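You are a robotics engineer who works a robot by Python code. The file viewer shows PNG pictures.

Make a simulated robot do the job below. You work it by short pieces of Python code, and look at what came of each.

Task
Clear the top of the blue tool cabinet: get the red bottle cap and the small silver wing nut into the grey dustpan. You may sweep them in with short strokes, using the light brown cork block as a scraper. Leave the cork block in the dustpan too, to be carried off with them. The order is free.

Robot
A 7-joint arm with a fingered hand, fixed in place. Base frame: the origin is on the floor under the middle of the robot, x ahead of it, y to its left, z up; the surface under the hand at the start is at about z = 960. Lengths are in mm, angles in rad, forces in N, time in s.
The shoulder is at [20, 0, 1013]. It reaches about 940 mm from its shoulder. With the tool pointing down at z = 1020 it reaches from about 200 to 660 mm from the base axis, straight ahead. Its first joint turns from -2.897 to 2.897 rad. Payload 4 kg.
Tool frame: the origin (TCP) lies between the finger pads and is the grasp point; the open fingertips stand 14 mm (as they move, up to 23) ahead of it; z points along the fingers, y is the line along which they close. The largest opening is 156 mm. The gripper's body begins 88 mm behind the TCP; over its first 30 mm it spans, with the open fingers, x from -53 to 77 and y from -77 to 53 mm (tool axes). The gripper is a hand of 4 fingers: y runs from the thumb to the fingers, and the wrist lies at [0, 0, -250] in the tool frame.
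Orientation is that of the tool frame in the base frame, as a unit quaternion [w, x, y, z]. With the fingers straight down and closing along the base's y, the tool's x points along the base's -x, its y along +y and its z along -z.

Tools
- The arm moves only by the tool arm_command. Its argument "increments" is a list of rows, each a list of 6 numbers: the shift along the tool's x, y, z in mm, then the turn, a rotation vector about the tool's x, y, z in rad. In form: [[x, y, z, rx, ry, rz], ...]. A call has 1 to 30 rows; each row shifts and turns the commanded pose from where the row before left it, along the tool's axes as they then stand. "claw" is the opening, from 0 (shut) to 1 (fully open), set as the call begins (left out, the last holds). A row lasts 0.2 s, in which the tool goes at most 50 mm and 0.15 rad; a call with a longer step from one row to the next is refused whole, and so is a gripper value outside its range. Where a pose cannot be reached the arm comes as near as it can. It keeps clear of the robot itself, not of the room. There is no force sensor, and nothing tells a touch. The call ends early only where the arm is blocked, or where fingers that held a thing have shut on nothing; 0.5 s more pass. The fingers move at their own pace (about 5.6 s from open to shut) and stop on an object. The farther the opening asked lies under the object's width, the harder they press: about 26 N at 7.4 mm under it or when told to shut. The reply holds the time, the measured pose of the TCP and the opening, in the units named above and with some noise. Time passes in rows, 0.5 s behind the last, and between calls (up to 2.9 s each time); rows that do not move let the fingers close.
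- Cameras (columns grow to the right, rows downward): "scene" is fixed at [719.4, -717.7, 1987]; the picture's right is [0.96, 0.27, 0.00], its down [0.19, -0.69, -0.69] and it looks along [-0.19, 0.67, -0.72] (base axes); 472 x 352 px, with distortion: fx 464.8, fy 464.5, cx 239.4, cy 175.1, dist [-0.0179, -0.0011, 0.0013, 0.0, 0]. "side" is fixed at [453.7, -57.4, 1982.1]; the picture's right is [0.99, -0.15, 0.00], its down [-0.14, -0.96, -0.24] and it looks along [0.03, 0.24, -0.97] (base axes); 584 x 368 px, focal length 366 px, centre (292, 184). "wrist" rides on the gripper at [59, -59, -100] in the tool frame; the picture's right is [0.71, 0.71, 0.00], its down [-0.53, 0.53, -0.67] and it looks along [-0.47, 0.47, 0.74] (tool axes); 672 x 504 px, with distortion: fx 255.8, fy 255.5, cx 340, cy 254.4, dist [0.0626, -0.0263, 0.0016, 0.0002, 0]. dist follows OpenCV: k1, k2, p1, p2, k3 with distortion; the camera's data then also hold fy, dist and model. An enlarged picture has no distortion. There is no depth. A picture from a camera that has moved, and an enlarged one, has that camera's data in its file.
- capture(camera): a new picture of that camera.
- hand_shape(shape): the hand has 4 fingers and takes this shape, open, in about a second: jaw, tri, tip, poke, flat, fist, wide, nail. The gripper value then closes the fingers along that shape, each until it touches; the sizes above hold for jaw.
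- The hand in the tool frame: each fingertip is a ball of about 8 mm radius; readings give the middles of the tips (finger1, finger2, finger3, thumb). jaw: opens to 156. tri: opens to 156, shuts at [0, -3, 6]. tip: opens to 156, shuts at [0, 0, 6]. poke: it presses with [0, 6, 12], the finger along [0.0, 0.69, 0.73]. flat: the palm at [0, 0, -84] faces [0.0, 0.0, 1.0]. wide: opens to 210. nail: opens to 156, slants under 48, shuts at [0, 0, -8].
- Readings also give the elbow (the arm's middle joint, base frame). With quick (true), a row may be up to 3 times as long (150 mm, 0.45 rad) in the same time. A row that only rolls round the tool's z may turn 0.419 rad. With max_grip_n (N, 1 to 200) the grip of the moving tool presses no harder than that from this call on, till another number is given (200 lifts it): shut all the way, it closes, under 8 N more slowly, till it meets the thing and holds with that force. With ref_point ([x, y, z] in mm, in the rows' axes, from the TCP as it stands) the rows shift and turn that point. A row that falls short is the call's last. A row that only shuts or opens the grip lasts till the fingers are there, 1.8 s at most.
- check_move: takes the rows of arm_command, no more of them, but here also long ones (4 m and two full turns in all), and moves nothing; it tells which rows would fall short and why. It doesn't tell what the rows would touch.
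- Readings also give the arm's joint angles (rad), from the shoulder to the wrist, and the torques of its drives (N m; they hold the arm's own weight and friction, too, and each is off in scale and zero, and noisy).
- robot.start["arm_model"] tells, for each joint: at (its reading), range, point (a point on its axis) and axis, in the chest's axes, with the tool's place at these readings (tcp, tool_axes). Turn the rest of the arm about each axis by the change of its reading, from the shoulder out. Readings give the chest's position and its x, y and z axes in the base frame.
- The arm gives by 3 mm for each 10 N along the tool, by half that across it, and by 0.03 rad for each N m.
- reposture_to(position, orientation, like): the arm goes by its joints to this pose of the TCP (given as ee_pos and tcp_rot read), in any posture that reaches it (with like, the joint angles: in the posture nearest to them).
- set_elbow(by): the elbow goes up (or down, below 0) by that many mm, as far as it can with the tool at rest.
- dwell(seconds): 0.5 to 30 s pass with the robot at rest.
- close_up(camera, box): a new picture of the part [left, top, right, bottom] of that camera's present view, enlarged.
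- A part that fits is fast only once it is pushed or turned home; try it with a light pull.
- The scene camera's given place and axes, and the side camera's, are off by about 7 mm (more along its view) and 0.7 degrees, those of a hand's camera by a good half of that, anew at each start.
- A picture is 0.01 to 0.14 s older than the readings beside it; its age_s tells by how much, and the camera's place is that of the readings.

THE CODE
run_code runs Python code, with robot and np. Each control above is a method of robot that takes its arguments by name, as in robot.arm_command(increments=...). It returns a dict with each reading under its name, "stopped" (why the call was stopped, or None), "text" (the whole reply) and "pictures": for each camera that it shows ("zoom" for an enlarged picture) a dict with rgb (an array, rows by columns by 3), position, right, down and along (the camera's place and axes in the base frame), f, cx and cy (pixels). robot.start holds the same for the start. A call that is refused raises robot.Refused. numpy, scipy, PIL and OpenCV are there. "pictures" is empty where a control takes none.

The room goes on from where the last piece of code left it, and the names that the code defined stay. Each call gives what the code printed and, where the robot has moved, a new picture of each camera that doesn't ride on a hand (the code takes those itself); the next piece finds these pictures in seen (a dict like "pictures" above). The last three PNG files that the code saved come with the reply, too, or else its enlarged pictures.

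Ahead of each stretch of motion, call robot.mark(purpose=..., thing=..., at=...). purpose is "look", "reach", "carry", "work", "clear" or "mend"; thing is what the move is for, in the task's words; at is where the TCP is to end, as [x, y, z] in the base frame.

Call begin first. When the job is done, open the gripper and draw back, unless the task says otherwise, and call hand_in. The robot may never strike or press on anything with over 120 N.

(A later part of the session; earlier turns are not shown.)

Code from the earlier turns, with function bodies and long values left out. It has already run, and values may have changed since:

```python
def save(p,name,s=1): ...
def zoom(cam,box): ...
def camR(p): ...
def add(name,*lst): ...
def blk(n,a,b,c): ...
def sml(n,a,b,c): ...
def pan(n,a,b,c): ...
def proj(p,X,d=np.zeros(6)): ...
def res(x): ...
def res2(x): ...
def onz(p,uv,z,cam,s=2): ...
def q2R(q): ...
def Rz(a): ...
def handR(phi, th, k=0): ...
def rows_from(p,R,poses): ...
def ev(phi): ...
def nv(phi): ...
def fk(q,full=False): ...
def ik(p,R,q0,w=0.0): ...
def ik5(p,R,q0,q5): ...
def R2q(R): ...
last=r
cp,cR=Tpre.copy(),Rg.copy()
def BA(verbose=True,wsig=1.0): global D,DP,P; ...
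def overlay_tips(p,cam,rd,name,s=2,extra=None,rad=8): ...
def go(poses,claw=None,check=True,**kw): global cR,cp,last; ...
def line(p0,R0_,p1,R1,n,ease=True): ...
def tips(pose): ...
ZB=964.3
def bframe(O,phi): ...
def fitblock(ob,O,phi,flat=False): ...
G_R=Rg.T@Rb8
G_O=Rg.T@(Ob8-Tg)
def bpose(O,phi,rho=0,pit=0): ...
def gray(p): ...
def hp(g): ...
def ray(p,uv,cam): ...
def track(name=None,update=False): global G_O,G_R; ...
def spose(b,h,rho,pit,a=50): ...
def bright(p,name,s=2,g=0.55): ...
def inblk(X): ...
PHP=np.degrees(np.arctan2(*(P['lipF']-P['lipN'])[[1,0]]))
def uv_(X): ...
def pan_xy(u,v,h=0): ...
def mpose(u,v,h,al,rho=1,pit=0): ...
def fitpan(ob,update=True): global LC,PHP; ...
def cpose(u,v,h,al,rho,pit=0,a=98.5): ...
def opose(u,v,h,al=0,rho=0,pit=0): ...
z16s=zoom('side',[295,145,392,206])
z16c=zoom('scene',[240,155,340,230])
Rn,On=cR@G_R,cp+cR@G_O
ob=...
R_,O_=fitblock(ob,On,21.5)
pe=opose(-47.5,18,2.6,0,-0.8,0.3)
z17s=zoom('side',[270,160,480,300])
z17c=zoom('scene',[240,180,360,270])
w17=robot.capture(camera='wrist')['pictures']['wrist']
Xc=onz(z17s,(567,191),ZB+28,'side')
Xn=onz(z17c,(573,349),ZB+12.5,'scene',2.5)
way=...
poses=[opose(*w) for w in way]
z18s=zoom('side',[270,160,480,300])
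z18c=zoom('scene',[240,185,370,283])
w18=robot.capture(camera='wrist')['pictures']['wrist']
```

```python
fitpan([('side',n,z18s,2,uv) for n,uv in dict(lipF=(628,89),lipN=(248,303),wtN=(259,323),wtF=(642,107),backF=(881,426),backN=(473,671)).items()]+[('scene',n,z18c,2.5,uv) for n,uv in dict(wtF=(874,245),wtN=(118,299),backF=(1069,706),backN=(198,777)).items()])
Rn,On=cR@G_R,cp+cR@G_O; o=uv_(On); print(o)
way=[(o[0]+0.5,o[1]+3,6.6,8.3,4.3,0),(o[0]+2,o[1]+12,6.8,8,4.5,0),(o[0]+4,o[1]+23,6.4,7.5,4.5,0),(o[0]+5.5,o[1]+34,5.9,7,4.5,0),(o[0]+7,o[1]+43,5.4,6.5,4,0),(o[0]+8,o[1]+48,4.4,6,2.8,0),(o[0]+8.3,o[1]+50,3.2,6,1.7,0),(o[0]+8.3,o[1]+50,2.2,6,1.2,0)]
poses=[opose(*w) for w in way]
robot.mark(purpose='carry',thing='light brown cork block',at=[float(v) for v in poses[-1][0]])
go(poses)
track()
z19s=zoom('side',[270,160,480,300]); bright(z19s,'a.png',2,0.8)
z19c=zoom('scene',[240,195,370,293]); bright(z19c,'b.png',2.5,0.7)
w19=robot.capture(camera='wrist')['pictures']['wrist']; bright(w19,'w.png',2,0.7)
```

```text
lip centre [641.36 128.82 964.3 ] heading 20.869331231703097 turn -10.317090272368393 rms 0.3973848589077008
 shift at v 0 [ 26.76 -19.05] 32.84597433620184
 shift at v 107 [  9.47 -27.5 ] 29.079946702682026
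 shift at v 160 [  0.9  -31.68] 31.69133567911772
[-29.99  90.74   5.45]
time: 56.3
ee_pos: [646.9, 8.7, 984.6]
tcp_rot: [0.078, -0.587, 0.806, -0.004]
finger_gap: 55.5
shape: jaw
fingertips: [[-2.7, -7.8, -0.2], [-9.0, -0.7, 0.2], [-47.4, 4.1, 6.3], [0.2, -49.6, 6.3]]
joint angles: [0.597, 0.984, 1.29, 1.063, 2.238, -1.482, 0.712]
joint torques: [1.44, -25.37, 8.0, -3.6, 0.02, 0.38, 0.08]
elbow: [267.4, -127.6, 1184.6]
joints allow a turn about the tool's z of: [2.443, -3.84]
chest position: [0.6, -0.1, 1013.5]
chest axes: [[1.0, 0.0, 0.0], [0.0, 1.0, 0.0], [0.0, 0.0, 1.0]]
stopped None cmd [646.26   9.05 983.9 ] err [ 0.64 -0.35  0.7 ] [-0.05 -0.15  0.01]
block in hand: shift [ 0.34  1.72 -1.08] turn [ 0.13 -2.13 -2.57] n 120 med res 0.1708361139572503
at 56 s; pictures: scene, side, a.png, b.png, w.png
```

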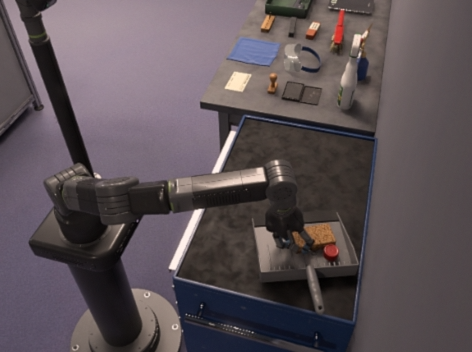

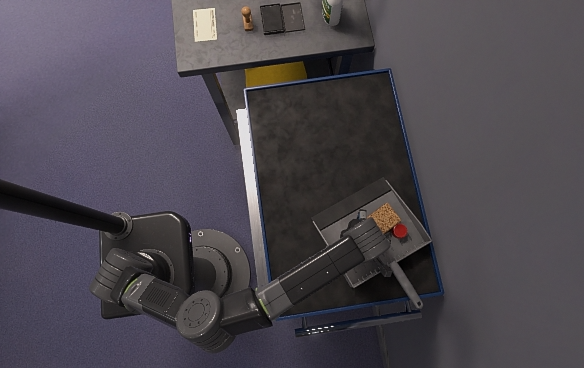

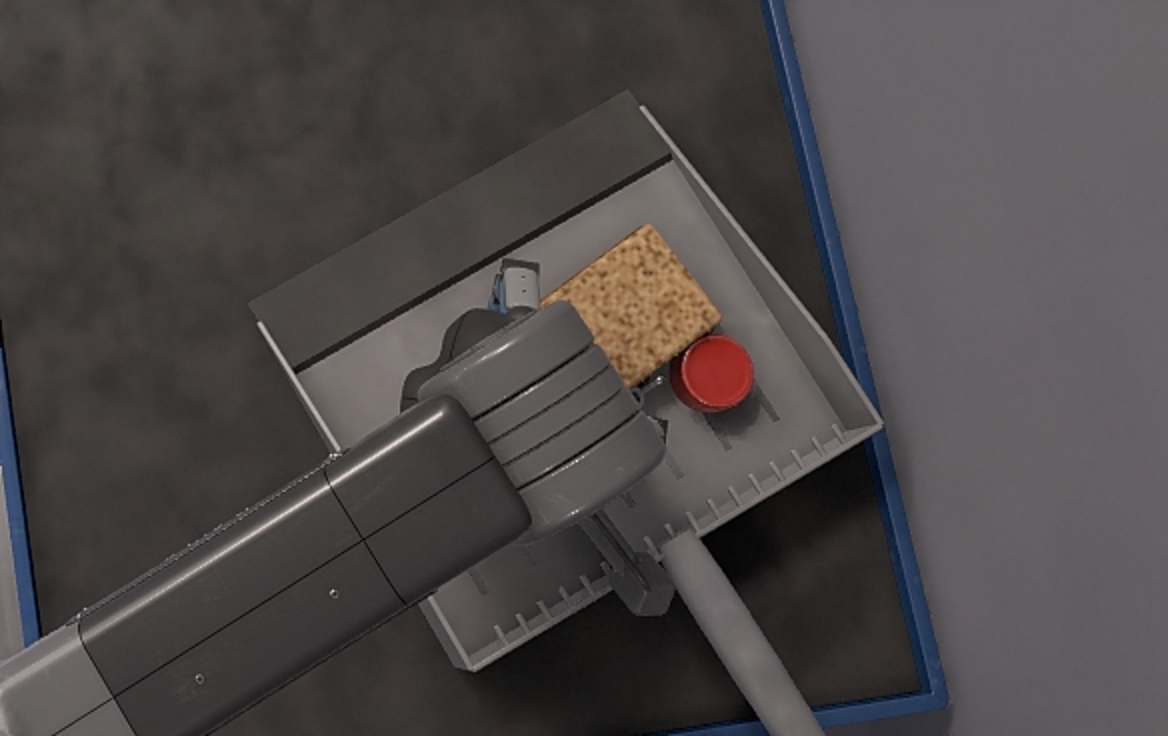

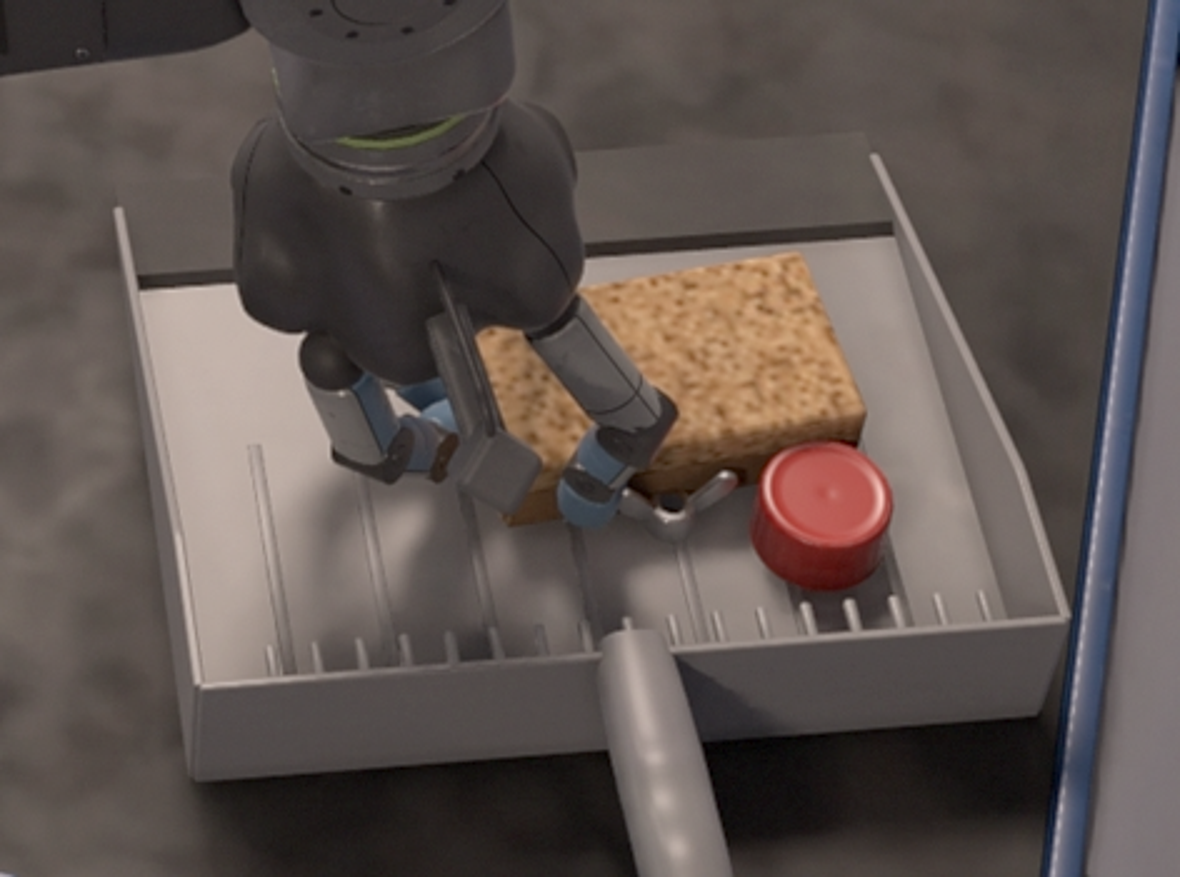

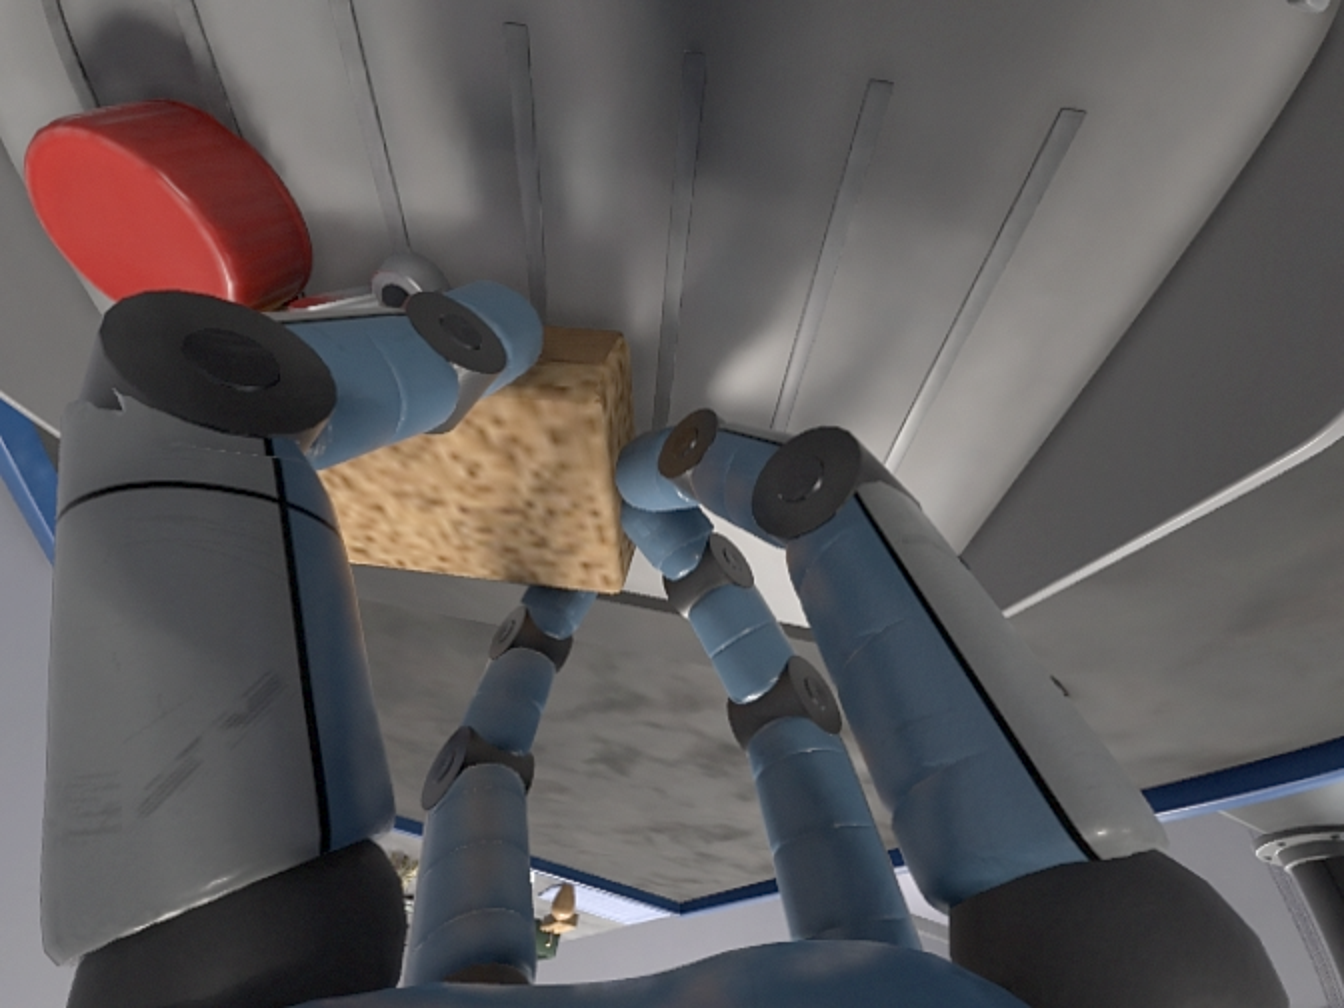

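```python
eb=ev(PHP+6); p0=cp.copy(); Rr=cR.copy(); pend=p0-85*eb+[0,0,175]
robot.mark(purpose='clear',thing='light brown cork block',at=[float(v) for v in pend])
p1=p0-2.5*eb+[0,0,3.5]
go([(p0,Rr),(p1,Rr),(p1,Rr)],claw=0.65,check=False)
rad=np.linalg.norm(np.array(last['fingertips'])[:,:2],axis=1); print(rad)
if rad[2]>55.5 and rad[3]>56.5:
    go([(p0-a*eb+[0,0,h],Rr) for a,h in [(4,9),(6,21),(9,42),(16,72),(32,107),(55,141),(76,166),(85,175)]])
z20s=zoom('side',[270,160,480,300]); bright(z20s,'a.png',2,0.8)
z20c=zoom('scene',[230,195,390,315]); bright(z20c,'b.png',2.5,0.8)
```

```text
time: 58.7
ee_pos: [645.9, 7.6, 986.8]
tcp_rot: [0.079, -0.587, 0.806, -0.004]
finger_gap: 104.6
shape: jaw
fingertips: [[59.9, -0.2, 6.0], [0.6, 59.1, 5.9], [-58.9, -0.4, 6.1], [0.5, -58.9, 5.9]]
joint angles: [0.604, 0.977, 1.293, 1.068, 2.241, -1.485, 0.712]
joint torques: [0.57, -25.31, 8.5, -3.76, 0.11, 0.18, 0.04]
elbow: [266.8, -125.7, 1190.4]
joints allow a turn about the tool's z of: [2.443, -3.84]
chest position: [0.6, -0.1, 1013.5]
chest axes: [[1.0, 0.0, 0.0], [0.0, 1.0, 0.0], [0.0, 0.0, 1.0]]
stopped None cmd [644.03   7.92 987.4 ] err [ 1.87 -0.32 -0.6 ] [ 0.02 -0.25  0.01]
[59.9 59.1 58.9 58.9]
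time: 60.8
ee_pos: [570.5, -30.8, 1159.3]
tcp_rot: [0.076, -0.587, 0.806, -0.004]
finger_gap: 104.0
shape: jaw
fingertips: [[59.9, -0.2, 6.0], [0.6, 59.1, 5.9], [-58.9, -0.4, 6.1], [0.5, -58.9, 5.9]]
joint angles: [0.702, 0.747, 1.415, 0.904, 2.379, -1.803, 0.613]
joint torques: [-0.26, -20.72, 6.04, -3.76, 0.09, 0.12, 0.02]
elbow: [216.0, -118.5, 1243.7]
joints allow a turn about the tool's z of: [2.443, -3.665]
chest position: [0.6, -0.1, 1013.5]
chest axes: [[1.0, 0.0, 0.0], [0.0, 1.0, 0.0], [0.0, 0.0, 1.0]]
stopped None cmd [ 570.43  -29.37 1158.9 ] err [ 0.07 -1.43  0.4 ] [-0.18  0.03  0.01]
at 61 s; pictures: scene, side, a.png, b.png
```

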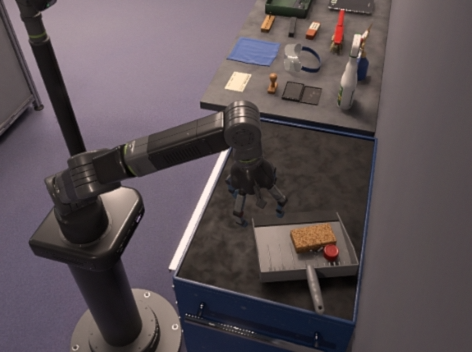

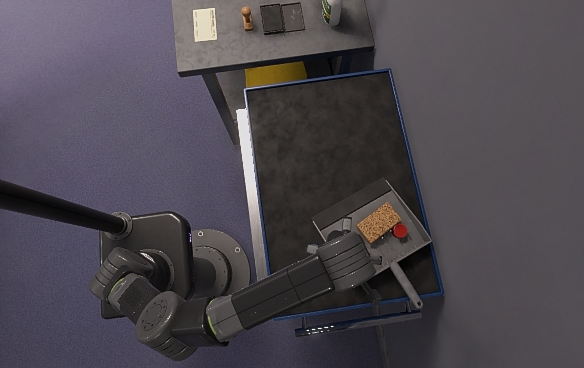

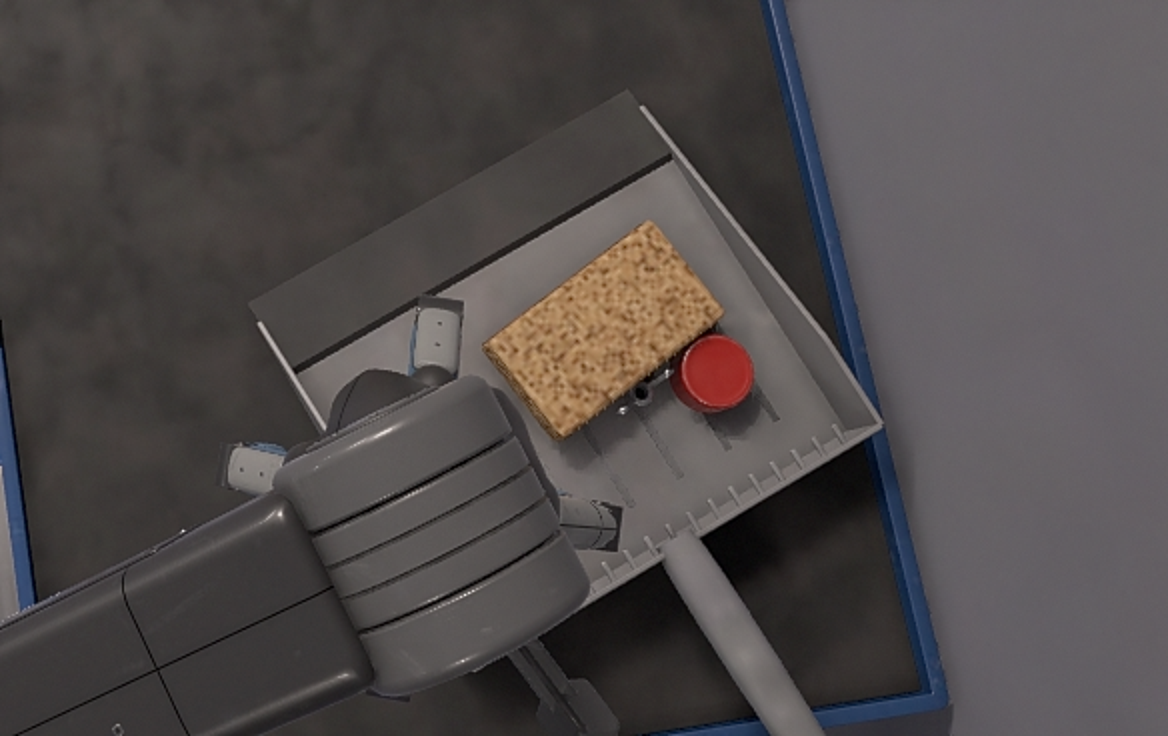

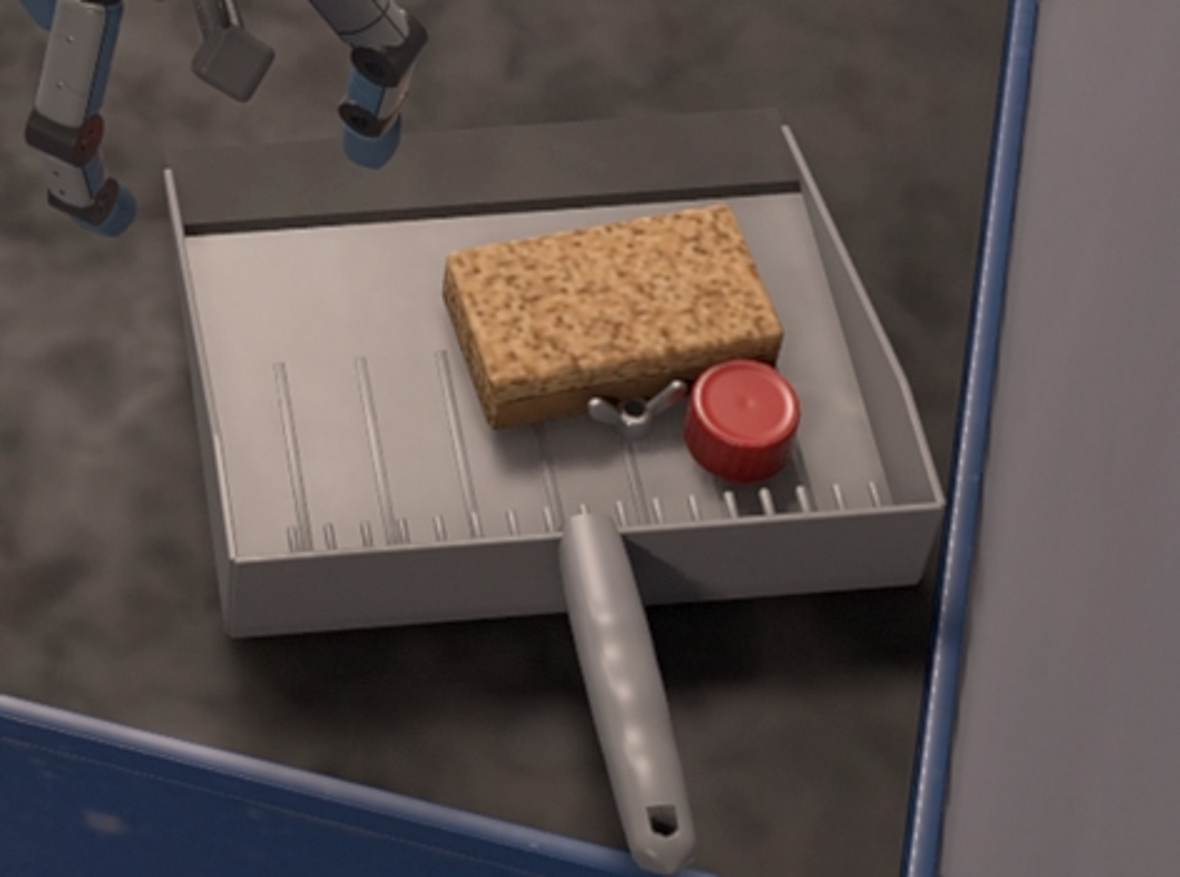

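```python
fitpan([('side',n,z20s,2,uv) for n,uv in dict(lipF=(628,89),lipN=(248,303),wtN=(259,323),wtF=(642,107),backF=(881,426)).items()]+[('scene',n,z20c,2.5,uv) for n,uv in dict(wtF=(786,127),wtN=(168,172),backF=(943,503),backN=(234,561),hole=(663,820)).items()])
print('cap',uv_(onz(z20s,(718,369),ZB+25,'side')),'nut',uv_(onz(z20s,(642,393),ZB+11,'side')))
print('block',[uv_(onz(z20s,uv,ZB+30.5,'side'))[:2] for uv in [(485,344),(648,219),(725,314),(563,438)]])
```

```text
lip centre [641.46 128.71 964.3 ] heading 20.884726716632237 turn -10.301694787439253 rms 0.39491142255618034
 shift at v 0 [ 26.85 -19.17] 32.99165868576159
 shift at v 107 [  9.59 -27.6 ] 29.218679467438186
 shift at v 160 [  1.04 -31.78] 31.794155934385604
cap [ 70.24 151.06  25.  ] nut [ 33.22 142.58  11.  ]
block [array([-28.68,  80.99]), array([80.14, 67.36]), array([ 87.41, 128.9 ]), array([-19.53, 141.25])]
at 61 s; pictures: none, as the robot has not moved
```

Request:
hand_in()

```text
Handed in.
```

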